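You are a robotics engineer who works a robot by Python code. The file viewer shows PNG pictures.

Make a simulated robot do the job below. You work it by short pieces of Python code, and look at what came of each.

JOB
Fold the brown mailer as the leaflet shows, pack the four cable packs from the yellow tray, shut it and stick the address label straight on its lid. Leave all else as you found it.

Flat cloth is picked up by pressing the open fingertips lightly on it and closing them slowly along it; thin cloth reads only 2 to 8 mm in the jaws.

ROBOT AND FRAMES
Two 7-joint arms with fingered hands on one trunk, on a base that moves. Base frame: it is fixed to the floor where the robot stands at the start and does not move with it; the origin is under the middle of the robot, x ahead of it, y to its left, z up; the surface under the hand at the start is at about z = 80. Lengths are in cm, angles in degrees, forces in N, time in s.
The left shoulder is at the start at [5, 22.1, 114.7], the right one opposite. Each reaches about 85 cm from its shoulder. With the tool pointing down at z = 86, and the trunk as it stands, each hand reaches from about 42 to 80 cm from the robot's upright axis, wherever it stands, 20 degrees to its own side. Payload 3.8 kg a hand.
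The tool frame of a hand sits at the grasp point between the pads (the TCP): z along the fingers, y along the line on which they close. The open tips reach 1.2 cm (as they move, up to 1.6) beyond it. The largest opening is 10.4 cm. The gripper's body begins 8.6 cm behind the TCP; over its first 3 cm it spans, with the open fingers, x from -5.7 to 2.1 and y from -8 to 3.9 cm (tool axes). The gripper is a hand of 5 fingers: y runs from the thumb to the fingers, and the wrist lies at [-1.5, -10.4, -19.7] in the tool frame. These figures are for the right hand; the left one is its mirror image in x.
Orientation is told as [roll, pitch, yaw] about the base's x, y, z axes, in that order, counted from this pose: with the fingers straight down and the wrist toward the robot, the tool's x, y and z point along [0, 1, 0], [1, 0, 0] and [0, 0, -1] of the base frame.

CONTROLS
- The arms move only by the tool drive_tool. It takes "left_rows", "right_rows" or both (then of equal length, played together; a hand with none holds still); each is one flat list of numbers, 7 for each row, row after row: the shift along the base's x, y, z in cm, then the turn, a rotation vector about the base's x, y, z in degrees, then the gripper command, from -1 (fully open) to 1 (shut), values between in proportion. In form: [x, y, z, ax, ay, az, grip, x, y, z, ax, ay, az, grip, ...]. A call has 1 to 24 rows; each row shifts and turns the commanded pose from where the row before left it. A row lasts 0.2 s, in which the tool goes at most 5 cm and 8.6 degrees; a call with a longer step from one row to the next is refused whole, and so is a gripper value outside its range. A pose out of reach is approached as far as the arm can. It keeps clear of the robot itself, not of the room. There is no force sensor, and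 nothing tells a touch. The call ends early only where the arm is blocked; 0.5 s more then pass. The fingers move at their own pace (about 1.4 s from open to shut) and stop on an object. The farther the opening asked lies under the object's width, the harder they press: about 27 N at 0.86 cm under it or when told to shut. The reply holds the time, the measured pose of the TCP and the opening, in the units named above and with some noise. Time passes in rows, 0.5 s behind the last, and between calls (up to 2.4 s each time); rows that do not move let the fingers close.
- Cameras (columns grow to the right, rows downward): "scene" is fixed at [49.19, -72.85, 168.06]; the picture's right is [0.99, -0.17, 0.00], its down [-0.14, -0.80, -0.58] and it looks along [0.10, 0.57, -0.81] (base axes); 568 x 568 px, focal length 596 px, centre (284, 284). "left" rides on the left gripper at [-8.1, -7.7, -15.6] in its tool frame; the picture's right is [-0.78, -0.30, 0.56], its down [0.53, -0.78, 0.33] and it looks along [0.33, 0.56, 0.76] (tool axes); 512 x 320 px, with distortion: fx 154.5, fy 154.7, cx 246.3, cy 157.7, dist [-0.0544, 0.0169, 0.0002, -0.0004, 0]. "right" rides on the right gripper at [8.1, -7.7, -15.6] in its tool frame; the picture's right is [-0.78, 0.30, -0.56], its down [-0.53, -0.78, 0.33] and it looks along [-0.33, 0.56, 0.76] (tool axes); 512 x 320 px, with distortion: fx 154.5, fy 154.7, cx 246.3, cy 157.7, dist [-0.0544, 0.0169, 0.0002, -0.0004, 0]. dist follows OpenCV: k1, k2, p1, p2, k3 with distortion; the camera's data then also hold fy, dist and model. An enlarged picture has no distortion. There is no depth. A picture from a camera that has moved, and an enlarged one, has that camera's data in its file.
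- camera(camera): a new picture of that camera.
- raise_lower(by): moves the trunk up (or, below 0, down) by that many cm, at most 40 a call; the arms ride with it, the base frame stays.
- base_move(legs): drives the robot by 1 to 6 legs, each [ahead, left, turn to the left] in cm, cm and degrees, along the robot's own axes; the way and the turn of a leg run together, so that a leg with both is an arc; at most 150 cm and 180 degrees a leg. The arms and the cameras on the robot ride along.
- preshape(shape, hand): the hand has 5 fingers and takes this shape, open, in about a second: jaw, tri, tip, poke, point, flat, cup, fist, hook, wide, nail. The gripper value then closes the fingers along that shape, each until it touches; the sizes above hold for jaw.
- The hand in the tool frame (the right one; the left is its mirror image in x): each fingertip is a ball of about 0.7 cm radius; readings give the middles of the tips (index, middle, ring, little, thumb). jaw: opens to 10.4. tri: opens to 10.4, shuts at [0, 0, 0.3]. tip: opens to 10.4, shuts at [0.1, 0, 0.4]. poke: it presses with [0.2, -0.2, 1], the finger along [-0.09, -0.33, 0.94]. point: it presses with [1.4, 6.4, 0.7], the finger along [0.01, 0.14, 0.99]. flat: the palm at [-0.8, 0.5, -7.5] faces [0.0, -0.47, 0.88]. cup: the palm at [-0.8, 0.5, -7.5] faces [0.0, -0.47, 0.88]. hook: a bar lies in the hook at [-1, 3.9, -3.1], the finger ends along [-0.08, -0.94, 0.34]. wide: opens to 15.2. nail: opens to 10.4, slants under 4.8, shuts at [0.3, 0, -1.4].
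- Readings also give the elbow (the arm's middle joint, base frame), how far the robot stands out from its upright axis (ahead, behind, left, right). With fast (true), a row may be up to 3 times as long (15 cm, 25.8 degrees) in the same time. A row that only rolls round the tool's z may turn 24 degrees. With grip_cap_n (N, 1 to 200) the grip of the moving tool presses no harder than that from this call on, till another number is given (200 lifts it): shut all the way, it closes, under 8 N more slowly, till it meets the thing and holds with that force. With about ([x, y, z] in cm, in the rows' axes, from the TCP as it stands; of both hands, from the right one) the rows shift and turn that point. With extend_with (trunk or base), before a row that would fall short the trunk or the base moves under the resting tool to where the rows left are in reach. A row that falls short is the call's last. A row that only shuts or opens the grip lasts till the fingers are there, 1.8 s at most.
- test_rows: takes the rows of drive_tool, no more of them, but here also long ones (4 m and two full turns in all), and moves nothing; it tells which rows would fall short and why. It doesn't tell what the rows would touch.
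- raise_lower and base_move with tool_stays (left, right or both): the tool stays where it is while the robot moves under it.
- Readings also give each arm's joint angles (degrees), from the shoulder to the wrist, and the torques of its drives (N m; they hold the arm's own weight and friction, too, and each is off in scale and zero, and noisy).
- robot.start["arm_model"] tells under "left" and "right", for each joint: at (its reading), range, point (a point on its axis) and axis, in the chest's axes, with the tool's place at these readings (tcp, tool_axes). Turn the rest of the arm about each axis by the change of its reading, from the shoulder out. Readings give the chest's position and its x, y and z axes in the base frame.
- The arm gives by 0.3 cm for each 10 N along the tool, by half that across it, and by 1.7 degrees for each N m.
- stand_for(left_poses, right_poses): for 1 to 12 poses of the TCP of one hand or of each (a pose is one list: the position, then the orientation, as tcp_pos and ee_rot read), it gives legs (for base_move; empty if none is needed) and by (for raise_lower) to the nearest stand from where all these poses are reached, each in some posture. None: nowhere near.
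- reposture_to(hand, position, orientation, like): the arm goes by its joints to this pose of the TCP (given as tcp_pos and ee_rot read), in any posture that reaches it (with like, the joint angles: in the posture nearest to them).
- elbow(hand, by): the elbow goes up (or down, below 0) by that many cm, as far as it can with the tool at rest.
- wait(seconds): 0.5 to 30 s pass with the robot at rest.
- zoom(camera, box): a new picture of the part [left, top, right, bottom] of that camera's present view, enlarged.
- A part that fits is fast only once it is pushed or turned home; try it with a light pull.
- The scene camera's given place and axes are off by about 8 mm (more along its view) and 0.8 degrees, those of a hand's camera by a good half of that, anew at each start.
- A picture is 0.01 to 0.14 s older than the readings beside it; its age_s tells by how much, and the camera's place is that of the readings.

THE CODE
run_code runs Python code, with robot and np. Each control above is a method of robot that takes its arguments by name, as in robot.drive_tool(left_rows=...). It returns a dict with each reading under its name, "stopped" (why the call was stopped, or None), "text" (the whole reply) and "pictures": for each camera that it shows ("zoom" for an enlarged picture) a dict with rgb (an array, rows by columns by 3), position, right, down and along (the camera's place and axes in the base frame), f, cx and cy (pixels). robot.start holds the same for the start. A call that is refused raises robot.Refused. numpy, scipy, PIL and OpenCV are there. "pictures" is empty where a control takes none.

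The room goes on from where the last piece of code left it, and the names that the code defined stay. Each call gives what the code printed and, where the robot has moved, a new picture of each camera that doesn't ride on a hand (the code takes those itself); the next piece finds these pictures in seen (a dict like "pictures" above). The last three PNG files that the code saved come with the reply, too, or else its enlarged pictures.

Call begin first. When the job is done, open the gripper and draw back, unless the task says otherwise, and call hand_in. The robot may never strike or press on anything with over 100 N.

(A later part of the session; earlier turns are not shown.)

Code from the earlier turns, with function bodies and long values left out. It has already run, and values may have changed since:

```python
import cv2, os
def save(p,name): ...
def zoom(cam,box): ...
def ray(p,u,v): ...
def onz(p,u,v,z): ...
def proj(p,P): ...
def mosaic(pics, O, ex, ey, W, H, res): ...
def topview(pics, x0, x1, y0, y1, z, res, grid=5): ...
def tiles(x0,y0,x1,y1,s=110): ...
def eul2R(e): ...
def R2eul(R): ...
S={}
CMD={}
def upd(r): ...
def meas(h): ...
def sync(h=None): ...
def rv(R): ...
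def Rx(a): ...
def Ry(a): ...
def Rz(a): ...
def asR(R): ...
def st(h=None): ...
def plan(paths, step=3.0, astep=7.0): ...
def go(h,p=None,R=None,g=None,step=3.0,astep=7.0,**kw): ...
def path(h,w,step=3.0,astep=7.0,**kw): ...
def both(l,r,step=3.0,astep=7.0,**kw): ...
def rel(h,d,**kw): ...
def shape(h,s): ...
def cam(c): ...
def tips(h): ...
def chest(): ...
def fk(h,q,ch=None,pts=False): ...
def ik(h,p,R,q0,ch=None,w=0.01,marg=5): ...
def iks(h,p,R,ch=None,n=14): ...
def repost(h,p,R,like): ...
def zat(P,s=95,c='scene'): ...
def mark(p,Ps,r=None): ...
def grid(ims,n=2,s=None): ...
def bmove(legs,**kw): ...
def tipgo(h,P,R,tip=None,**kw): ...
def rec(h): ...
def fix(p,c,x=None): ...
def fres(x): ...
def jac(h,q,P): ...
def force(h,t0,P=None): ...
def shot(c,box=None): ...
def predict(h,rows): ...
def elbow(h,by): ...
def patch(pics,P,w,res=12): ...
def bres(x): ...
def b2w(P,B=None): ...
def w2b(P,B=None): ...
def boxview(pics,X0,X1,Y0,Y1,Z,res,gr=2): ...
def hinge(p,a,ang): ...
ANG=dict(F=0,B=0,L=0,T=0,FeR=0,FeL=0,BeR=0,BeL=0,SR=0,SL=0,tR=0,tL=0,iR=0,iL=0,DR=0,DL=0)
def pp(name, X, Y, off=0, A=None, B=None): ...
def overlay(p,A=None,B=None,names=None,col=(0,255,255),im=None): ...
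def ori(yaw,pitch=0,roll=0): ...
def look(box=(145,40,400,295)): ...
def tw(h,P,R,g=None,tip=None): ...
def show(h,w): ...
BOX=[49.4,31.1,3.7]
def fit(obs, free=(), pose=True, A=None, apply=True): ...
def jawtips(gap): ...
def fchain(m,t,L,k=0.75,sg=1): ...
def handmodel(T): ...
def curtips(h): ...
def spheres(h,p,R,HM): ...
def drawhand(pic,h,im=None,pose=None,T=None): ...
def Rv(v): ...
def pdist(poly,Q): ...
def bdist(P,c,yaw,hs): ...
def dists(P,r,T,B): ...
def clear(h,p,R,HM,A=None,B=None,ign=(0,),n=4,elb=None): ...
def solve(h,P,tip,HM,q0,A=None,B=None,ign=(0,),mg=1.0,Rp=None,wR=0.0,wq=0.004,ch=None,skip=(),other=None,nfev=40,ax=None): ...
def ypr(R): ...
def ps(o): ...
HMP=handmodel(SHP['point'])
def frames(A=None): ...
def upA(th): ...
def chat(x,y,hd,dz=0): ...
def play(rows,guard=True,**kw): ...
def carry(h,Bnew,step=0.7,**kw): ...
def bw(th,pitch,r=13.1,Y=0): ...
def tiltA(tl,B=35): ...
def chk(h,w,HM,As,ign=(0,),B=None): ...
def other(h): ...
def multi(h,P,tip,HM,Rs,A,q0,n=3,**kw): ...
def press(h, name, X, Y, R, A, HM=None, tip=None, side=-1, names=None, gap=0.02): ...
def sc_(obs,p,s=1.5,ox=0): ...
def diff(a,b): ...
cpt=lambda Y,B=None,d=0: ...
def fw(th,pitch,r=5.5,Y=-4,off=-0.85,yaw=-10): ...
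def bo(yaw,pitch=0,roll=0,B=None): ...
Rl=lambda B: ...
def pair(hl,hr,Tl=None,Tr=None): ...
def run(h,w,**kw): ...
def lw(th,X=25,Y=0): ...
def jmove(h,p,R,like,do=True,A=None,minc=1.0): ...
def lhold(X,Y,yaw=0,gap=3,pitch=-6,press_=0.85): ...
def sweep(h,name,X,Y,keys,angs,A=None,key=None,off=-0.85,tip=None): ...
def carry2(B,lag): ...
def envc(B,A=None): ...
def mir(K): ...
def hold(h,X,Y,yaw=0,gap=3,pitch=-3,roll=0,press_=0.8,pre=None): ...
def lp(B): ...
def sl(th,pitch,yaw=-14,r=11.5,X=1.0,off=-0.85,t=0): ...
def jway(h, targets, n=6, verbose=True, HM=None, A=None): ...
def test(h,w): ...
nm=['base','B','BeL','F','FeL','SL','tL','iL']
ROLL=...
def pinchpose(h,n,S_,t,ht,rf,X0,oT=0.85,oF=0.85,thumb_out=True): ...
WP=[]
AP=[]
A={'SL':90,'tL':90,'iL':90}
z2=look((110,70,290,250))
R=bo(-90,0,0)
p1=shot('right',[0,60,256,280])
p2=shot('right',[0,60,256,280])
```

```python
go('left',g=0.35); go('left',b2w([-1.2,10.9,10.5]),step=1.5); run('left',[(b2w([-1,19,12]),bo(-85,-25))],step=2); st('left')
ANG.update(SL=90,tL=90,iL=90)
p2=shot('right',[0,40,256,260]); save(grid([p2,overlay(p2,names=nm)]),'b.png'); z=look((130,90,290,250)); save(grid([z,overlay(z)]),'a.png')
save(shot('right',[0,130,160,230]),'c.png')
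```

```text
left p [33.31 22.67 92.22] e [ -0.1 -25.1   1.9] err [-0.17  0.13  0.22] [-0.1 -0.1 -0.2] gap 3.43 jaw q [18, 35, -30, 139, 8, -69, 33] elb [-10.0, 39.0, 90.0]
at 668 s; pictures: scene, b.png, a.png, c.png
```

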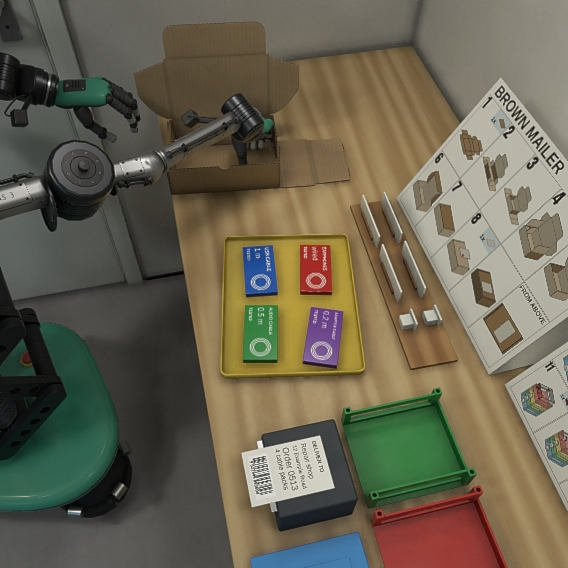

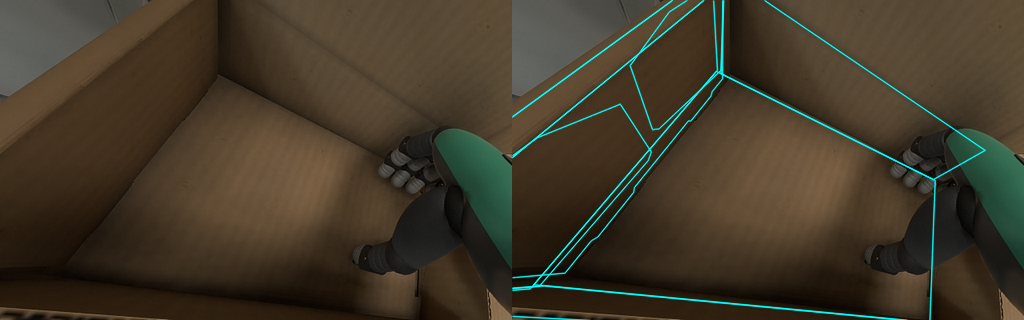

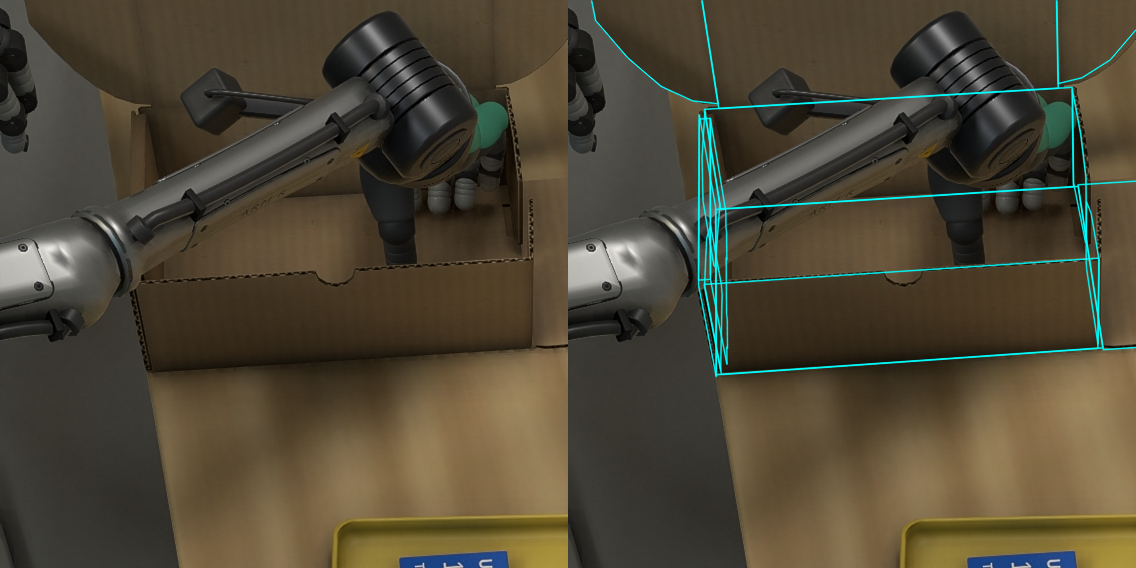

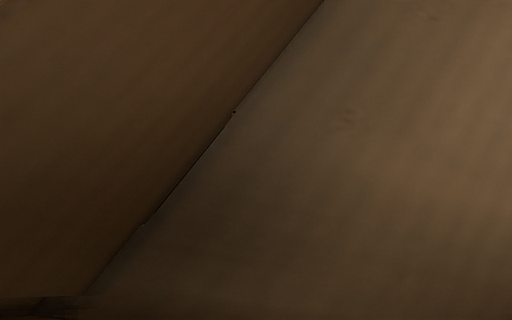

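```python
elbow('left',-3)
w=jway('left',[([26,33,89],ori(3,-42),[-25,20,-5,135,0,-25,10])]); run('left',w,step=2.5); st('left')
rel('right',[0,0,3],step=1); go('right',b2w([-1,-4.8,11]),step=2)
HM=handmodel(jawtips(4)); lag=13; R=bo(lag,-2); G=pp('F',-7.15-3.8,0.5,0); Gb=w2b(G)
w=[(G+[0,0,7.5],R,1-4/5.2),(G,R)]
Bs=[[51.5,27,75],[50,31,60],[49,32.5,40],[48.5,32.5,20],[48,32,0],[47.5,31,-15],[47.5,28.5,-27]]
w2=[(b2w(Gb,B),bo(lag,-2,0,B)) for B in Bs]
chk('right',w,HM,None,()); print(test('right',w+w2)); print([pair(CMD['left'],x,None,jawtips(4))[0] for x in w+w2]); show('right',w+w2)
for B in Bs: print(B,envc(B))
```

```text
left p [33.3  22.67 92.19] e [ -0.1 -24.9   1.9] err [-0.18  0.13  0.19] [-0.1  0.1 -0.2] gap 3.43 jaw q [13, 26, -25, 139, 6, -70, 24] elb [-10.0, 35.0, 88.0]
q [-29.  37.   6. 139.  16. -18.  18.] e 0.85 (2.4, 'DL', 2.1) elb y 34.7
left p [25.84 33.27 89.12] e [ -0.2 -42.1   2.5] err [-0.16  0.27  0.12] [-0.1 -0.1 -0.6] gap 3.43 jaw q [-30, 39, 7, 141, 11, -20, 24] elb [-28.0, 35.0, 95.0]
0 [(3.9, 'F', 0.0), (8.9, 'iL', 0.0), (8.9, 'tL', 0.0)]
1 [(1.7, 'F', 0.0), (2.7, 'base', 1.0), (2.9, 'table', 4.0)]
every row is in reach
right fingertips at the last pose, as now bent (base frame): [[45.2, 32.0, 83.7], [44.7, 30.3, 83.7], [44.4, 28.8, 84.1], [44.2, 27.2, 85.4], [37.3, 33.3, 83.5]]
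[np.float64(24.2), np.float64(24.1), np.float64(20.3), np.float64(13.5), np.float64(6.1), np.float64(2.6), np.float64(3.8), np.float64(2.3), np.float64(2.5)]
1 0.0 elb [ 33. -19. 107.] wr [ 55.   5. 111.] [ 79.  24. -61.  62.  94. -73. -50.]
3 0.0 elb [ 32. -19. 104.] wr [ 55.   5. 103.] [ 73.  22. -63.  58.  93. -67. -56.]
5 0.01 elb [ 31. -17. 103.] wr [ 47.  11. 103.] [ 71.  19. -66.  71.  73. -56. -18.]
7 0.01 elb [ 30. -15. 101.] wr [ 41.  16. 103.] [ 69.  14. -68.  77.  50. -58.  15.]
9 0.0 elb [ 29. -11. 100.] wr [ 35.  21. 103.] [ 68.   7. -70.  78.  31. -68.  44.]
11 0.0 elb [ 27.  -7. 101.] wr [ 32.  26. 103.] [ 68.  -3. -71.  71.  20. -80.  64.]
13 0.0 elb [ 25.  -2. 102.] wr [ 30.  30. 103.] [ 70. -13. -71.  58.  15. -87.  79.]
15 1.05 elb [ 26.  -1. 107.] wr [ 30.  32. 103.] [ 83. -15. -90.  52.  37. -90. 103.]
[51.5, 27, 75] {'tray': 13.8, 'rack': 6.2, 'wall': 17.6}
[50, 31, 60] {'tray': 11.5, 'rack': 8.0, 'wall': 10.6}
[49, 32.5, 40] {'tray': 6.6, 'rack': 9.9, 'wall': 7.1}
[48.5, 32.5, 20] {'tray': 2.9, 'rack': 12.5, 'wall': 7.2}
[48, 32, 0] {'tray': 2.7, 'rack': 21.3, 'wall': 10.0}
[47.5, 31, -15] {'tray': 3.3, 'rack': 25.6, 'wall': 13.8}
[47.5, 28.5, -27] {'tray': 7.3, 'rack': 27.2, 'wall': 15.9}
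at 673 s; pictures: scene
```

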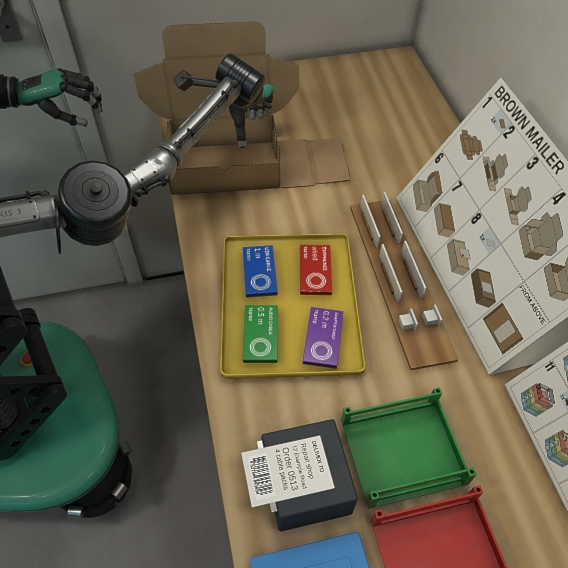

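```python
run('left',[([22,34,83],ori(0,-58))],step=2.5); st('left')
run('right',w[:1],step=2.5); run('right',w[1:],step=1.2); go('right',g=1,grip_cap_n=25); st('right')
rel('right',[0,0,0.15]); Gb=w2b(CMD['right'][0])
for B in Bs[:3]: carry2(B,lag)
z=look((110,0,370,260)); save(overlay(z),'a.png'); st('right')
```

```text
left p [22.03 33.97 83.23] e [  0.4 -57.8  -0.3] err [ 0.03 -0.03  0.23] [0.2 0.2 0. ] gap 3.47 jaw q [-39, 31, 5, 125, 6, 20, 19] elb [-31.0, 31.0, 95.0]
right p [51.5  15.62 83.89] e [ -0.5  -2.2 100.1] err [-0.13  0.19 -0.04] [ 0.3 -0.5  0.1] gap 0.0 jaw q [73, 22, -62, 59, 93, -67, -56] elb [32.0, -19.0, 104.0]
right p [43.09 28.32 84.03] e [-0.1 -2.2 52.8] err [-0.11  0.04 -0.05] [ 0.1 -0.2 -0.2] gap 0.0 jaw q [74, 12, -76, 79, 43, -60, 36] elb [31.0, -14.0, 103.0]
at 688 s; pictures: scene, a.png
```

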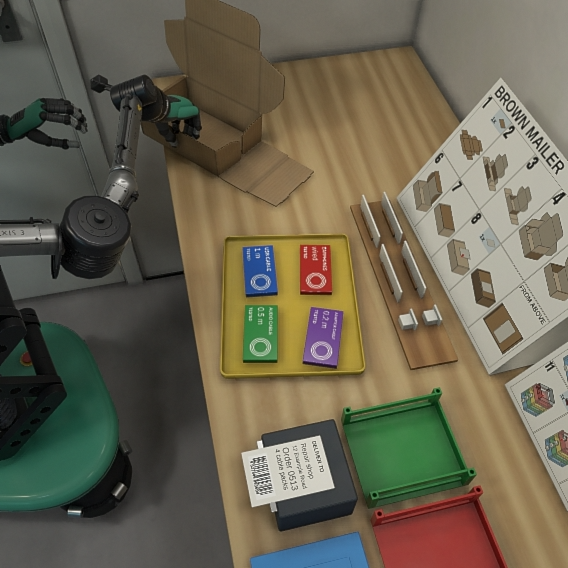

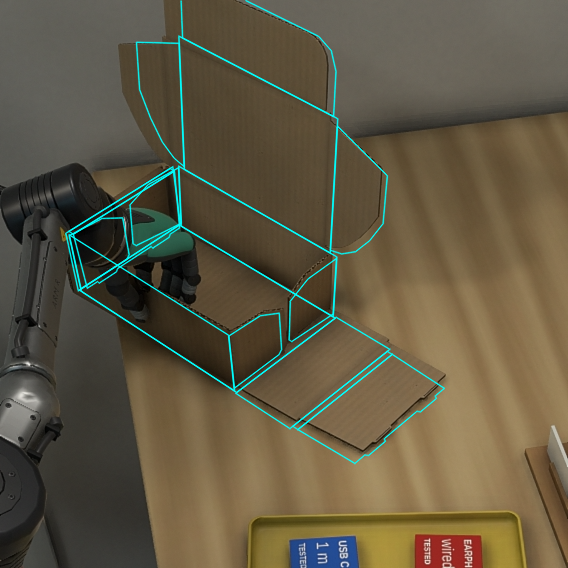

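```python
for B in Bs[3:]: carry2(B,lag-1)
st('right'); rel('right',[0,0,-0.2]); go('right',g=0.2); rel('right',[0,0,8],step=2)
run('right',[([38,12,95],ori(10,-5)),([42,-12,96],ori(25,-10))],step=2.5); st('right')
z=look((110,0,370,260)); save(cv2.resize(overlay(z),None,fx=1.5,fy=1.5,interpolation=cv2.INTER_CUBIC),'a.png')
```

```text
right p [41.33 32.27 84.06] e [ -0.2  -2.1 -14.9] err [-0.02  0.08 -0.02] [-0.2 -0.   0.1] gap 0.0 jaw q [80, -22, -83, 41, 30, -92, 98] elb [23.0, 2.0, 107.0]
right p [ 42.06 -11.88  96.02] e [ -0.2 -10.1  25.1] err [0.06 0.12 0.02] [-0.1 -0.2  0.1] gap 4.17 jaw q [91, 98, -84, 143, 53, -54, 52] elb [14.0, -48.0, 115.0]
at 705 s; pictures: scene, a.png
```

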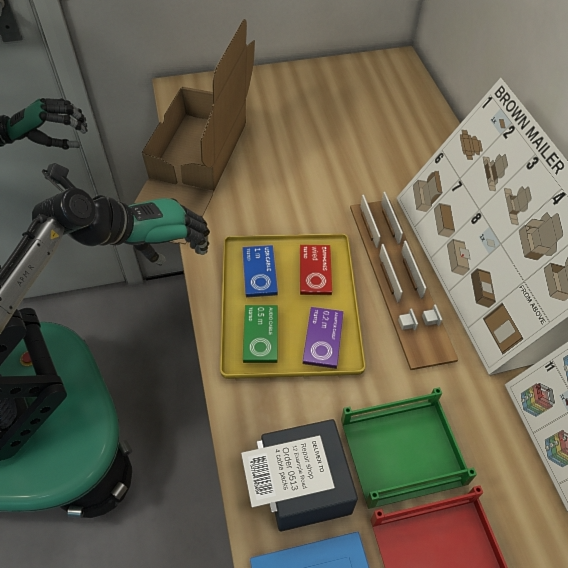

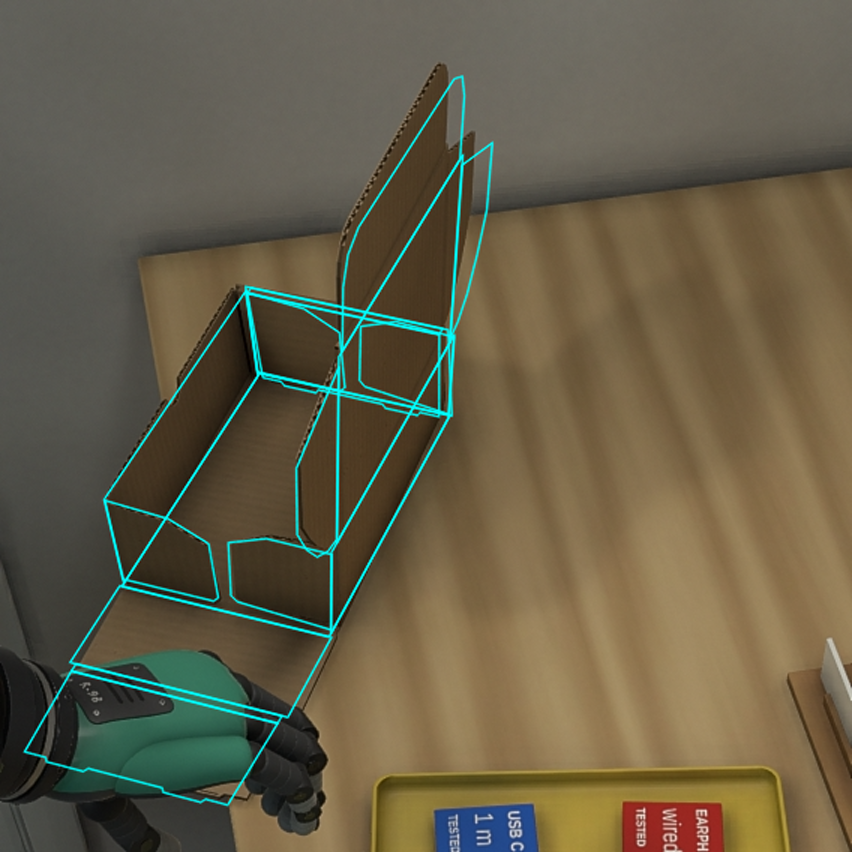

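```python
fit(sc_([('F',-14.2,11,236,288),('F',-14.2,-11,106,500),('base',-7.15,-11.3,125,586),('SR',7.3,-11.3,337,636),('DR',25.4,-16.3,298,466),('DL',25.4,16.3,474,132),('iR',6.6,-26,247,799),('FeR',-12.5,-17.7,211,544),('BeR',12.5,-17.7,229,540)],z),free=['F','B','FeR','BeR'])
shape('right','point')
def sr(th,pitch,yaw=45,r=11.8,X=-2.0,off=-0.85,t=0): return tw('right',pp('iR',X,-11.3-r,off,{'SR':th,'tR':t,'iR':t}),ori(yaw,pitch))
print(pp('iR',-2,-23.1))
T_=[tw('right',[40,-10,92],ori(30,-45))[:2]+([20,50,-40,130,10,-20,10],),tw('right',[33,-4,86],ori(40,-70))[:2]+([-10,35,-20,110,10,35,0],),tw('right',[31,-2,77.5],ori(45,-80))[:2]+([-5,25,-25,80,15,60,-10],),sr(-8,-80)[:2]+([0,20,-30,75,15,60,-10],)]
wr=jway('right',T_); show('right',wr); print(test('right',wr+[sr(a,-80+a*0.25,45+a*0.2) for a in (0,20,40,60,80)]))
T_=[([36,36,93],ori(0,-50),[-10,25,-5,125,5,-20,10]),(b2w([0,4.8,12]),bo(12,-5),[35,20,-15,100,30,-85,-5])]
wl=jway('left',T_); show('left',wl); print(test('left',wl))
```

```text
fit [ 47.4   28.72 -24.64] {'F': np.float64(89.0), 'B': np.float64(85.9), 'FeR': np.float64(87.2), 'BeR': np.float64(88.8)} res [-0.01  0.12  0.05  0.06 -0.04  0.06  0.04 -0.27  0.04 -0.26 -0.02  0.1
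 -0.18  0.15 -0.05 -0.03  0.18  0.09]
[35.95660448  8.56165938 80.135     ]
q [ 10. 103. -65. 139. -75. -61. 143.] e 1.21 (9.1, 'table', 1.1) elb y -46.5
q [-38.  31.  -7. 113.  18.  45.  -0.] e 0.0 (0.7, 'table', 0.0) elb y -39.1
q [-15.  29. -27.  79.  18.  71.  -0.] e 0.0 (6.1, 'table', 0.0) elb y -34.6
q [ -0.  18. -33.  71.  16.  63.  -3.] e 0.0 (1.1, 'iR', 0.1) elb y -27.4
1 2.39 elb [ 14. -47. 115.] wr [ 32. -21. 106.] [ 79.  97. -90. 136.  20. -53.  74.]
3 1.81 elb [ 13. -48. 115.] wr [ 27. -24.  96.] [  67.   99. -102.  136.  -39.  -53.  114.]
5 1.85 elb [ 12. -48. 115.] wr [ 22. -27.  92.] [  57.  101. -106.  136.  -73.  -53.  138.]
7 1.02 elb [ 14. -47. 114.] wr [ 20. -25.  91.] [  53.   96. -106.  136.  -73.  -47.  133.]
9 0.01 elb [ 17. -46. 111.] wr [ 20. -22.  88.] [  53.   87. -107.  133.  -56.  -37.  114.]
11 0.0 elb [ 19. -44. 108.] wr [ 20. -19.  86.] [  53.   79. -108.  128.  -57.  -28.  114.]
13 0.01 elb [ 20. -43. 106.] wr [ 20. -18.  84.] [  53.   73. -110.  124.  -84.  -27.  139.]
15 0.0 elb [ 21. -42. 105.] wr [ 19. -19.  81.] [  51.   70. -112.  120. -103.  -44.  153.]
17 0.0 elb [ 20. -42. 104.] wr [ 17. -21.  79.] [  44.   70. -111.  116. -104.  -70.  147.]
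19 0.0 elb [ 20. -41. 101.] wr [ 16. -21.  75.] [  39.   65. -108.  107. -102.  -87.  145.]
21 0.0 elb [ 20. -38.  98.] wr [ 17. -21.  70.] [  37.   57. -108.   96. -104.  -92.  148.]
23 0.0 elb [ 20. -36.  95.] wr [ 17. -20.  66.] [  35.   49. -108.   85. -106.  -96.  152.]
25 0.0 elb [ 20. -33.  93.] wr [ 18. -18.  64.] [  35.   44. -107.   78. -106.  -96.  154.]
27 0.0 elb [ 20. -31.  92.] wr [ 20. -15.  64.] [  36.   40. -106.   75. -104.  -93.  153.]
29 0.0 elb [ 21. -29.  92.] wr [ 21. -11.  64.] [  38.   35. -105.   73. -102.  -90.  153.]
30 0.0 elb [ 21. -28.  92.] wr [22. -9. 65.] [  39.   33. -104.   71. -102.  -88.  153.]
every row is in reach
right fingertips at the last pose, as now bent (base frame): [[39.6, 16.7, 91.8], [37.7, 8.5, 88.1], [38.8, 7.3, 88.1], [39.7, 6.2, 88.3], [37.4, 13.5, 90.6]]
q [ -2.  39.  -4. 126.  22. -19.  16.] e 0.0 (7.1, 'F', 0.0) elb y 38.7
q [ 53.  12. -17.  81.  34. -80. -14.] e 0.0 (-0.5, 'F', 4.0) elb y 38.1
1 0.0 elb [-27.  33.  93.] wr [ 5. 36. 88.] [-26.  33.   2. 125.   8.   7.  22.]
3 0.0 elb [-23.  36.  92.] wr [10. 37. 92.] [-14.  37.  -1. 125.  10.  -6.  24.]
5 0.0 elb [-18.  40.  92.] wr [14. 37. 98.] [ -2.  42.  -6. 126.  15. -18.  25.]
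7 0.0 elb [-10.  42.  93.] wr [22. 40. 99.] [ 19.  41. -17. 111.  22. -35.  21.]
9 0.0 elb [-1. 41. 95.] wr [ 30.  40. 103.] [ 40.  34. -26.  96.  36. -53.   9.]
11 0.0 elb [ 7. 39. 99.] wr [ 38.  37. 111.] [ 59.  23. -33.  81.  47. -73.  -5.]
every row is in reach
left fingertips at the last pose, as now bent (base frame): [[51.4, 32.1, 92.0], [51.8, 33.7, 92.1], [52.3, 35.3, 92.4], [52.6, 36.7, 93.7], [46.8, 33.7, 91.6]]
at 706 s; pictures: scene
```

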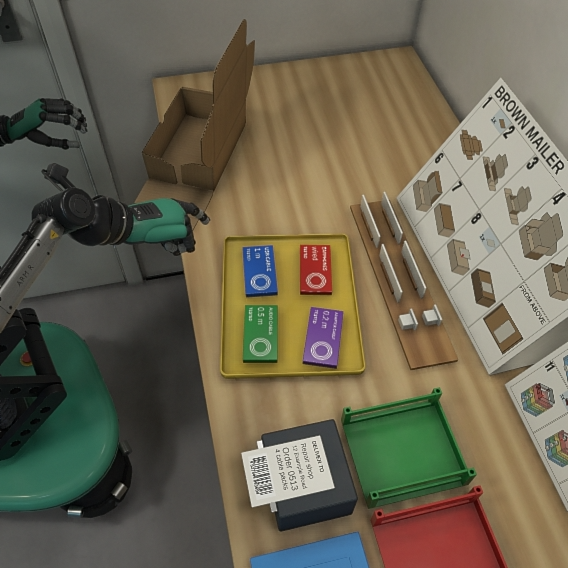

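```python
wl=jway('left',[([33,35,94],ori(2,-52),[-15,25,-5,130,5,-15,10])]); run('left',wl,step=2.5); st('left')
run('right',[([50,-10,95],ori(25,-15))]); 
bmove([[0,0,-17]],tool_stays='both'); st()
elbow('right',-14); elbow('left',-4)
```

```text
q [-11.  35.   1. 133.  17. -19.  17.] e 0.0 (9.3, 'F', 0.0) elb y 36.0
left p [32.77 35.11 94.43] e [  0.2 -51.8   1.8] err [-0.23  0.11  0.43] [ 0.1  0.2 -0. ] gap 3.47 jaw q [-11, 39, 1, 133, 12, -18, 25] elb [-21.0, 38.0, 92.0]
base [-7.7, -0.69, 3.2] out [63.4, 39.1, 44.0, 51.9]
left p [32.87 35.32 94.33] e [ -0.6 -52.    2.1] err [-0.13  0.32  0.33] [-0.4 -0.  -0.4] gap 3.47 jaw q [-40, 28, 29, 142, 14, -10, 26] elb [-22.0, 36.0, 96.0]
right p [49.89 -9.94 95.16] e [ -0.3 -15.2  25.3] err [-0.11  0.06  0.16] [-0.2 -0.3  0.2] gap 0.0 point q [94, 58, -90, 115, 48, -48, 50] elb [18.0, -45.0, 113.0]
right p [49.9  -9.92 95.15] e [ -0.3 -15.2  25.3] err [-0.1   0.08  0.15] [-0.2 -0.3  0.2] gap 0.0 point q [50, 44, -38, 115, 40, -67, 27] elb [16.0, -40.0, 99.0]
left p [32.81 35.36 94.43] e [ -0.3 -52.1   2.2] err [-0.19  0.36  0.43] [-0.2 -0.1 -0. ] gap 3.47 jaw q [-33, 16, 29, 142, 51, -17, -18] elb [-21.0, 30.0, 92.0]
at 716 s; pictures: scene
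```

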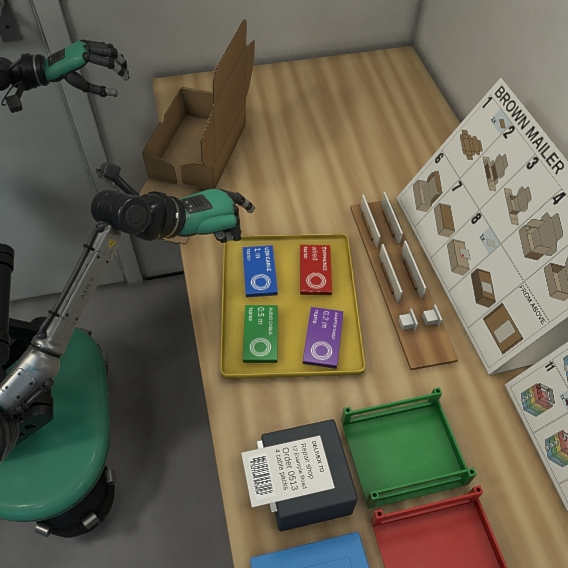

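```python
wl=jway('left',[([42,35,95],ori(-3,-35),[10,20,5,125,30,-50,-5]),(b2w([0.2,4.8,12]),bo(10,-4),[40,15,0,100,35,-85,-15])]); run('left',wl,step=2.5); st('left')
hold('left',0.6,4.8,10,6.5,-2,0,0.5)
T_=[tw('right',[42,-8,92],ori(25,-45))[:2]+([0,30,-20,125,10,-15,10],),tw('right',[33,-4,87],ori(35,-70))[:2]+([-20,20,-15,105,10,35,0],),tw('right',[31,-2,77.5],ori(42,-80))[:2]+([-5,15,-25,75,15,60,-10],),sr(-8,-80)[:2]+([0,10,-30,70,15,60,-10],)]
wr=jway('right',T_); show('right',wr[1::2]); print(test('right',wr+[sr(a,-80+a*0.25,45+a*0.2) for a in (0,20,40,60,80)]))
```

```text
q [  1.  23.  22. 130.  39. -55.  -7.] e 0.0 (5.2, 'F', 4.0) elb y 34.2
q [ 39.  22.   5.  97.  34. -90. -15.] e 0.0 (2.6, 'L', 1.2) elb y 34.2
left p [49.37 33.48 92.2 ] e [ -0.2  -4.  -14.4] err [-0.22  0.48  0.2 ] [-0.2  0.1  0.2] gap 3.47 jaw q [39, 39, -7, 98, 48, -80, -4] elb [9.0, 40.0, 96.0]
0 [(1.4, 'L', 1.2), (2.6, 'DL', 2.2), (3.7, 'iL', 2.0)]
1 [(-0.3, 'iL', 3.1), (-0.3, 'tL', 3.1), (0.2, 'BeL', 3.1)]
left p [49.82 33.22 81.56] e [ -0.2  -1.9 -14.4] err [-0.13  0.38  1.06] [-0.2  0.1  0.2] gap 6.56 jaw q [32, 35, -11, 89, 45, -69, -9] elb [7.0, 39.0, 93.0]
[[4.21, 5.2, 1.25], [4.03, 6.83, 1.25], [-3.78, 4.37, 1.1]] [-0.7  0.6 10.6]
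q [-16.  29.  -9. 135.   9. -21.  13.] e 0.0 (9.4, 'table', 4.1) elb y -36.7
q [-21.  28. -21. 112.   8.  34.   5.] e 0.0 (6.7, 'table', 1.1) elb y -36.1
q [ -2.  23. -37.  74.   8.  65.   6.] e 0.0 (5.9, 'table', 0.0) elb y -32.5
q [ 12.  10. -44.  60.   7.  61.   4.] e 0.0 (1.3, 'iR', 0.1) elb y -25.2
1 0.0 elb [ 11. -42.  96.] wr [ 32. -18. 104.] [ 34.  46. -36. 121.  29. -48.  31.]
3 0.01 elb [ -2. -41.  91.] wr [ 23. -20.  96.] [ -3.  40. -18. 132.   4. -28.  32.]
5 0.0 elb [-10. -37.  90.] wr [ 19. -21.  89.] [-18.  30. -13. 127.  -5.  -3.  24.]
7 0.0 elb [-13. -33.  89.] wr [ 15. -20.  78.] [-24.  22. -16. 112.  -6.  34.  16.]
9 0.0 elb [ -9. -30.  87.] wr [ 16. -19.  68.] [-13.  17. -21.  87.  -8.  54.  16.]
11 0.0 elb [ -4. -27.  85.] wr [ 18. -16.  64.] [ -3.  11. -25.  69. -10.  64.  15.]
13 0.0 elb [  0. -22.  85.] wr [22. -9. 65.] [  7.   3. -29.  60. -12.  62.  13.]
every row is in reach
right fingertips at the last pose, as now bent (base frame): [[39.5, 16.8, 91.7], [37.4, 8.3, 88.5], [38.5, 7.0, 88.5], [39.4, 6.1, 88.7], [37.2, 13.6, 90.3]]
at 723 s; pictures: scene
```

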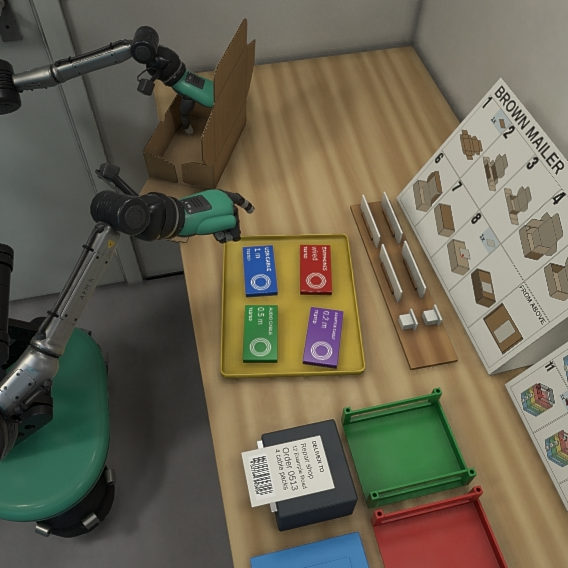

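```python
run('right',wr,step=2.5); st('right')
WA=[];AA=[]
for s_,t,pt in ROLL[:8]:
    A={'SR':s_,'tR':t/2,'iR':t/2}; R=bo(np.interp(s_,[48,85],[78,88]),pt,0); x=tw('right',pp('iR',-1.3,-19.1-4.3,-0.85,A),R); WA.append(x); AA.append(A)
    print(s_,t,clear('right',x[0],R,HMP,A,None,(0,),3),pair(CMD['left'],x))
print(test('right',WA))
run('right',[sr(a,-80+a*0.25,45+a*0.17) for a in (0,8,16,24,32,40,48)],step=0.8); st('right')
nm=['base','B','BeR','F','FeR','SR','tR','iR']; A={'SR':44,'tR':5,'iR':5}
z=look((110,60,290,240)); p=shot('left'); save(grid([overlay(z,A),overlay(p,A,names=nm)]),'a.png')
```

```text
right p [36.29  7.11 71.62] e [ -2.  -80.4  46.7] err [0.02 0.1  0.17] [ 0.  -0.5 -0.3] gap 0.0 point q [14, 12, -49, 60, 14, 62, 1] elb [4.0, -26.0, 85.0]
48 10 [(1.1, 'iR', 0.1), (3.9, 'table', 2.1), (5.3, 'tR', 0.1)] (np.float64(14.1), np.float64(7.0), np.float64(0.0))
60 14 [(1.4, 'iR', 0.1), (5.1, 'tR', 0.1), (5.2, 'table', 5.0)] (np.float64(11.5), np.float64(7.0), np.float64(0.0))
72 20 [(1.7, 'iR', 0.1), (4.5, 'tR', 4.0), (4.8, 'SR', 4.1)] (np.float64(8.7), np.float64(7.0), np.float64(0.0))
82 28 [(1.9, 'iR', 0.1), (3.6, 'tR', 4.1), (3.7, 'DR', 3.2)] (np.float64(6.6), np.float64(7.0), np.float64(0.0))
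89 42 [(1.9, 'iR', 0.1), (2.6, 'tR', 4.1), (2.7, 'SR', 4.1)] (np.float64(5.4), np.float64(7.0), np.float64(0.0))
89 60 [(1.8, 'iR', 4.1), (1.8, 'tR', 4.1), (1.9, 'SR', 4.1)] (np.float64(5.1), np.float64(7.0), np.float64(0.1))
88 80 [(1.2, 'iR', 4.0), (1.2, 'tR', 4.0), (1.3, 'SR', 4.1)] (np.float64(5.2), np.float64(7.0), np.float64(0.1))
85 100 [(0.7, 'iR', 4.0), (0.7, 'tR', 4.0), (0.8, 'SR', 4.1)] (np.float64(5.2), np.float64(7.0), np.float64(0.2))
every row is in reach
right fingertips at the last pose, as now bent (base frame): [[43.1, 22.9, 88.3], [41.3, 14.2, 90.9], [42.5, 13.0, 91.4], [43.5, 12.4, 91.7], [40.9, 19.5, 89.5]]
right p [37.02  8.74 82.58] e [ -1.  -68.4  53.7] err [-0.01 -0.07  0.09] [ 0.1 -0.5 -0.4] gap 9.61 point q [14, 28, -49, 98, 19, 24, 4] elb [4.0, -34.0, 88.0]
at 735 s; pictures: scene, a.png
```

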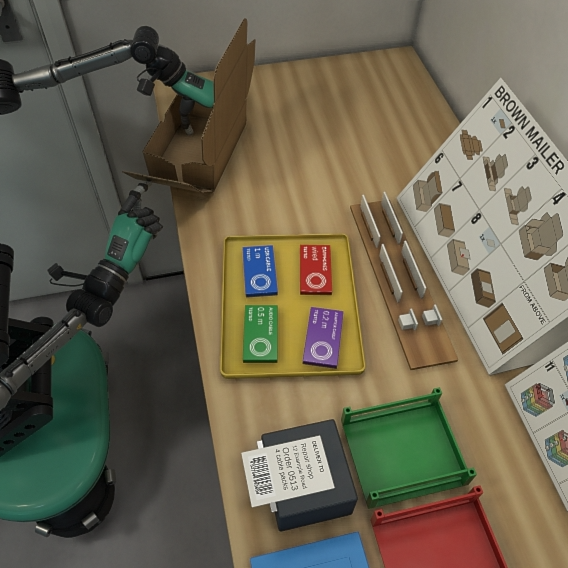

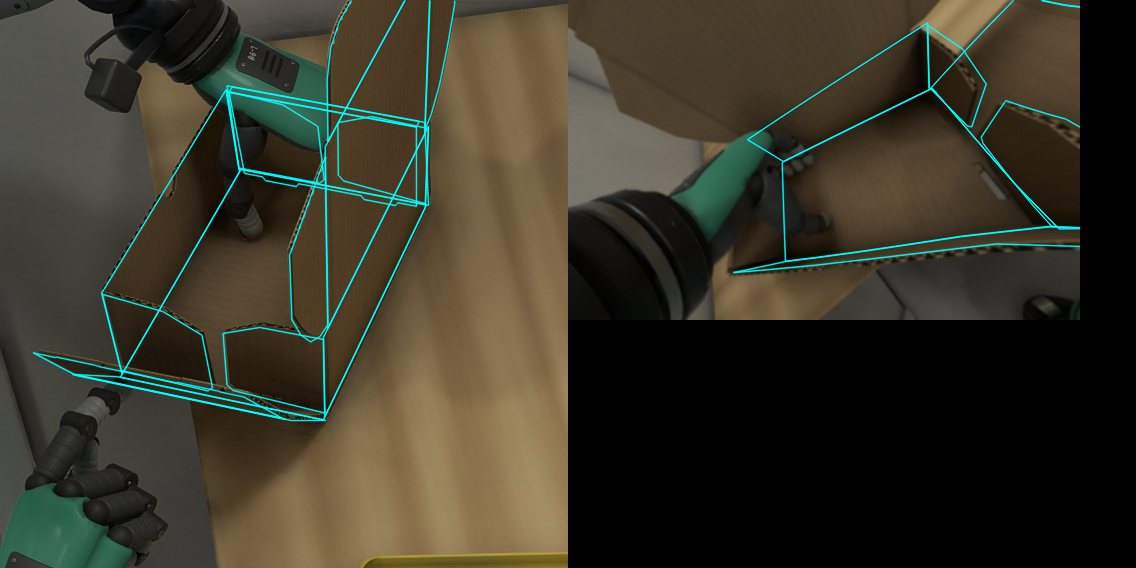

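```python
run('right',WA[:4],step=0.8,astep=4); z1=look((110,60,290,240)); p1=shot('left')
run('right',WA[4:6],step=0.6,astep=4); z2=look((110,60,290,240)); p2=shot('left'); st('right')
save(grid([overlay(z1,AA[3],names=nm),overlay(z2,AA[5],names=nm)]),'a.png'); save(grid([overlay(p1,AA[3],names=nm),overlay(p2,AA[5],names=nm)]),'b.png')
```

```text
right p [41.99 17.51 86.74] e [ -0.5 -42.6  63.8] err [-0.11  0.2   0.16] [ 0.4 -0.6  0.1] gap 9.62 point q [54, 26, -72, 97, 28, -12, 23] elb [19.0, -31.0, 96.0]
at 741 s; pictures: scene, a.png, b.png
```

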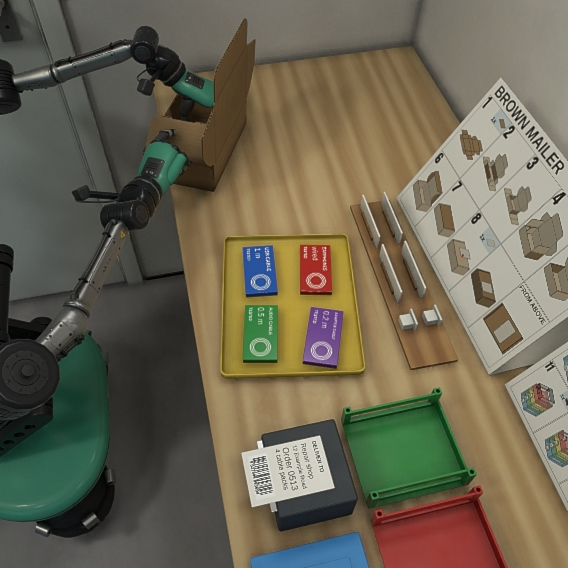

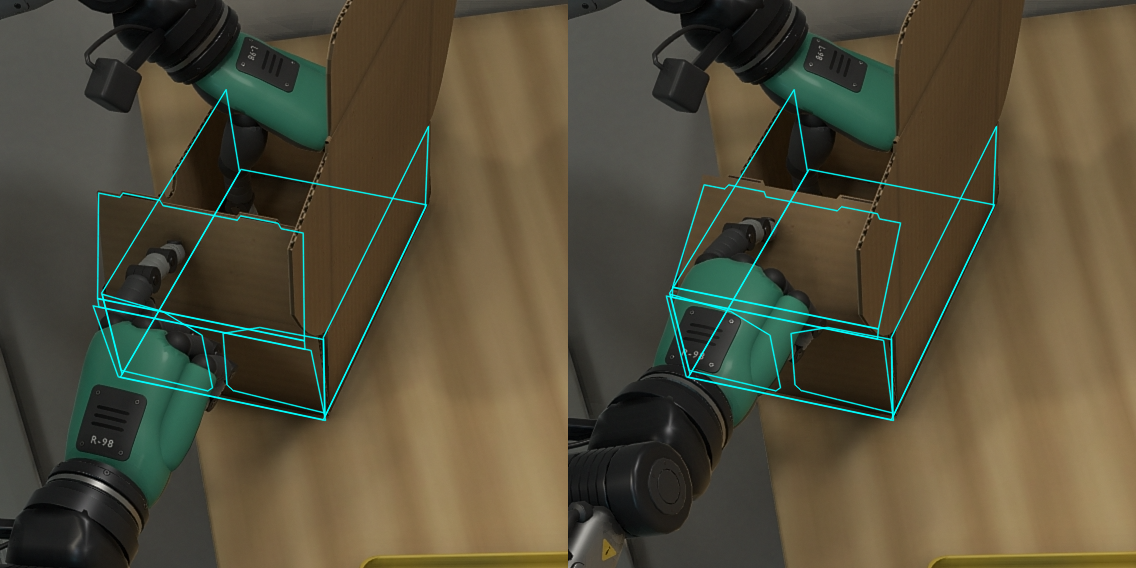

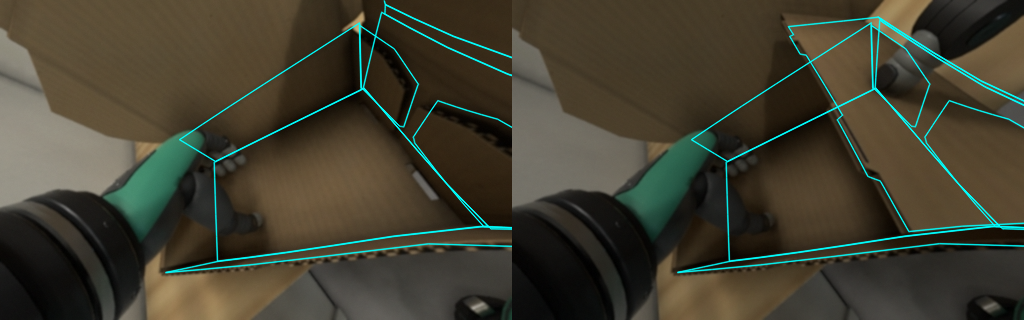

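```python
run('right',WA[6:8],step=0.5,astep=4); p1=shot('left')
path('right',WA[::-1][1:7],step=1.0,astep=6); path('right',[(CMD['right'][0]+Rz(BOX[2])@[0,-4,0],None)],step=1.5); st('right')
z=look((120,80,280,240)); A={'SR':64,'tR':30,'iR':30}; p2=shot('left',[256,0,512,240]); save(grid([z,overlay(z,A,names=nm)]),'a.png'); save(grid([p2,overlay(p2,A,names=nm)]),'b.png')
```

```text
right p [37.12  7.39 85.17] e [ -0.9 -65.2  57.2] err [0.   0.32 0.06] [-0.  -0.4 -0.2] gap 0.0 point q [18, 35, -50, 106, 19, 18, 11] elb [6.0, -37.0, 90.0]
at 747 s; pictures: scene, a.png, b.png
```

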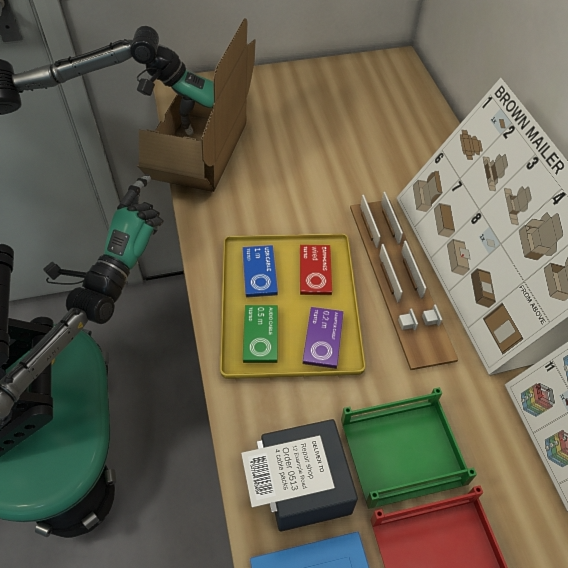

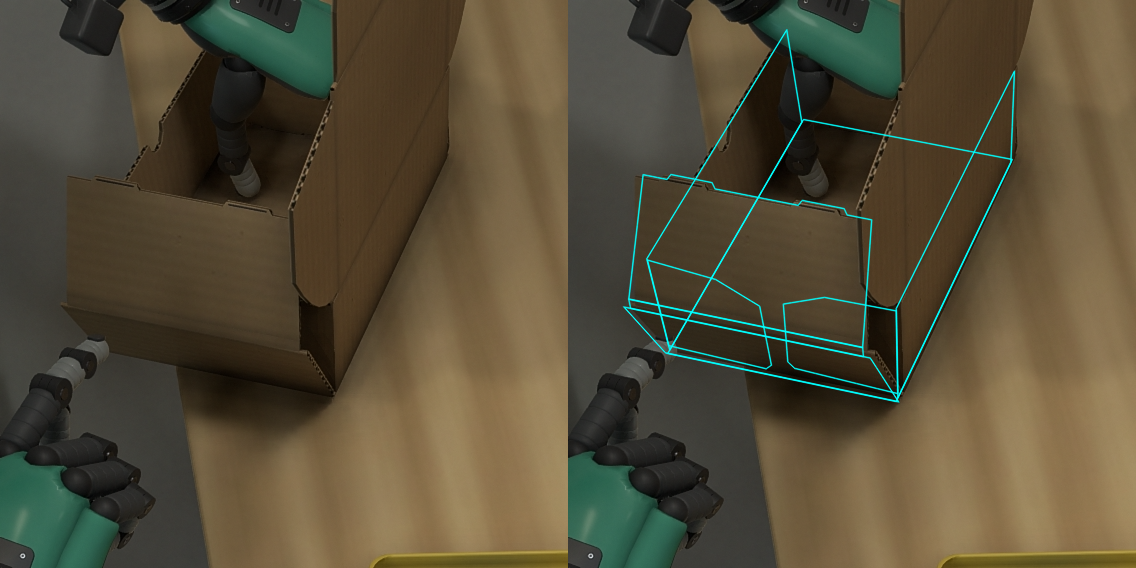

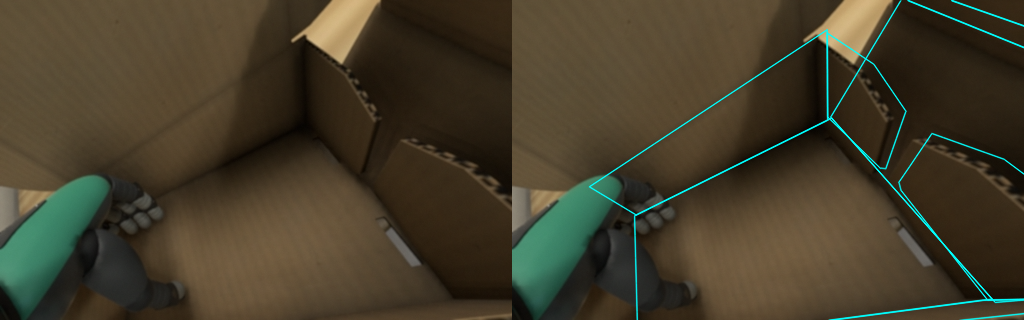

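```python
BOX[0]+=0.15; BOX[1]+=0.15; ANG.update(SR=63,tR=30,iR=30)
PK=[(66,62,4.5,4.5,1.8,2.4),(70,66,4.4,4.5,.85,1.8),(80,70,4.0,4.5,.85,1.3),(89,80,3.8,4.5,.85,.85),(89,100,3.6,4.5,.85,.85),(89,120,3.4,4.5,.85,.85),(90,140,3.2,4.6,.85,.85),(90,158,3.0,4.7,.85,.85)]
WP=[];AP=[]
for S_,t,ht,rf,oT,oF in PK:
    x,A,gap=pinchpose('right','R',S_,t,ht,rf,-1.5,oT,oF); WP.append(x); AP.append(A)
    print(S_,t,round(gap,1),ypr(x[1]).round(),clear('right',x[0],x[1],handmodel(jawtips(gap)),A,None,(0,1,2,4),3),pair(CMD['left'],x,None,jawtips(gap))[0])
pre=[(WP[0][0]-5*WP[0][1][:,2],WP[0][1],WP[0][2])]
chk('right',pre+WP[:1],handmodel(jawtips(7.6)),None,()); print(test('right',pre+WP))
```

```text
66 62 7.5 [ 65. -80.  -0.] [(1.1, 'table', 6.0), (3.1, 'SR', 4.1), (3.3, 'iR', 3.0)] 7.2
70 66 6.7 [ 65. -76.  -0.] [(1.2, 'table', 6.0), (2.2, 'SR', 4.1), (2.6, 'iR', 3.0)] 6.3
80 70 6.7 [ 65. -62.   0.] [(2.1, 'iR', 3.0), (2.2, 'SR', 4.1), (2.7, 'table', 4.1)] 4.8
89 80 6.3 [ 65. -46.  -0.] [(1.6, 'iR', 3.0), (2.2, 'FeR', 4.1), (2.2, 'SR', 4.1)] 3.6
89 100 5.7 [ 65. -35.   0.] [(1.3, 'iR', 3.0), (2.1, 'SR', 4.1), (2.2, 'FeR', 4.1)] 3.7
89 120 4.8 [ 65. -25.  -0.] [(1.1, 'iR', 3.0), (1.9, 'SR', 4.1), (2.0, 'FeR', 4.1)] 3.7
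90 140 3.7 [ 65. -13.   0.] [(0.9, 'iR', 3.0), (1.8, 'FeR', 4.1), (1.8, 'SR', 4.1)] 3.1
90 158 2.5 [65. -3.  0.] [(0.7, 'iR', 3.0), (1.6, 'FeR', 4.1), (1.6, 'SR', 4.1)] 3.2
0 [(2.7, 'table', 4.1), (4.9, 'SR', 4.0), (4.9, 'tR', 4.0)]
1 [(0.8, 'SR', 4.0), (0.8, 'iR', 1.0), (1.1, 'table', 6.0)]
every row is in reach
right fingertips at the last pose, as now bent (base frame): [[43.2, 26.6, 84.0], [42.2, 19.1, 89.3], [43.6, 18.2, 89.9], [44.6, 17.7, 90.3], [41.4, 23.8, 86.5]]
at 747 s; pictures: scene
```

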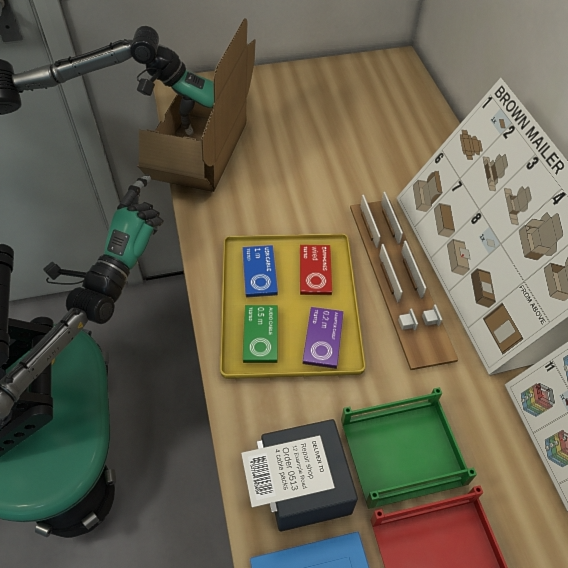

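```python
PK[:3]=[(66,62,5.8,5.2,1.8,2.4),(70,66,5.6,5.2,.85,1.8),(80,70,4.6,4.8,.85,1.3)]
WP=[];AP=[]
for S_,t,ht,rf,oT,oF in PK:
    x,A,gap=pinchpose('right','R',S_,t,ht,rf,-1.5,oT,oF); WP.append(x); AP.append(A)
pre=[(WP[0][0]-5*WP[0][1][:,2],WP[0][1],WP[0][2])]; print(ypr(WP[0][1]),WP[0][2])
chk('right',pre+WP[:2],handmodel(jawtips(7.0)),None,())
shape('right','jaw'); run('right',pre,step=2); run('right',WP[:1],step=1)
run('right',WP[1:5],step=0.4,astep=3); st('right'); z1=look((120,80,280,240)); p1=shot('left')
run('right',WP[5:7],step=0.4,astep=3); st('right'); z2=look((120,80,280,240)); p2=shot('left')
save(grid([overlay(z1,AP[4],names=nm),overlay(z2,AP[6],names=nm)]),'a.png'); save(grid([overlay(p1,AP[4],names=nm),overlay(p2,AP[6],names=nm)]),'b.png')
```

```text
[ 6.53609485e+01 -7.31148879e+01  1.27222187e-14] -0.3566553306623661
0 [(4.8, 'SR', 4.0), (4.8, 'tR', 4.0), (4.8, 'table', 4.1)]
1 [(0.7, 'SR', 4.0), (0.7, 'iR', 1.0), (1.1, 'tR', 4.0)]
2 [(-0.8, 'iR', 0.0), (-0.4, 'SR', 4.0), (0.9, 'tR', 4.0)]
right p [42.02 20.96 86.08] e [ -0.8 -35.7  65.7] err [-0.23  0.06  0.05] [ 0.2 -0.8 -0.1] gap 5.08 jaw q [66, 20, -82, 91, 30, -16, 30] elb [23.0, -28.0, 100.0]
right p [42.13 20.77 84.52] e [ -0.6 -13.9  65.6] err [-0.02  0.07  0.3 ] [ 0.3 -0.8  0.1] gap 3.54 jaw q [88, 11, -100, 83, 62, -29, 24] elb [27.0, -24.0, 109.0]
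at 757 s; pictures: scene, a.png, b.png
```

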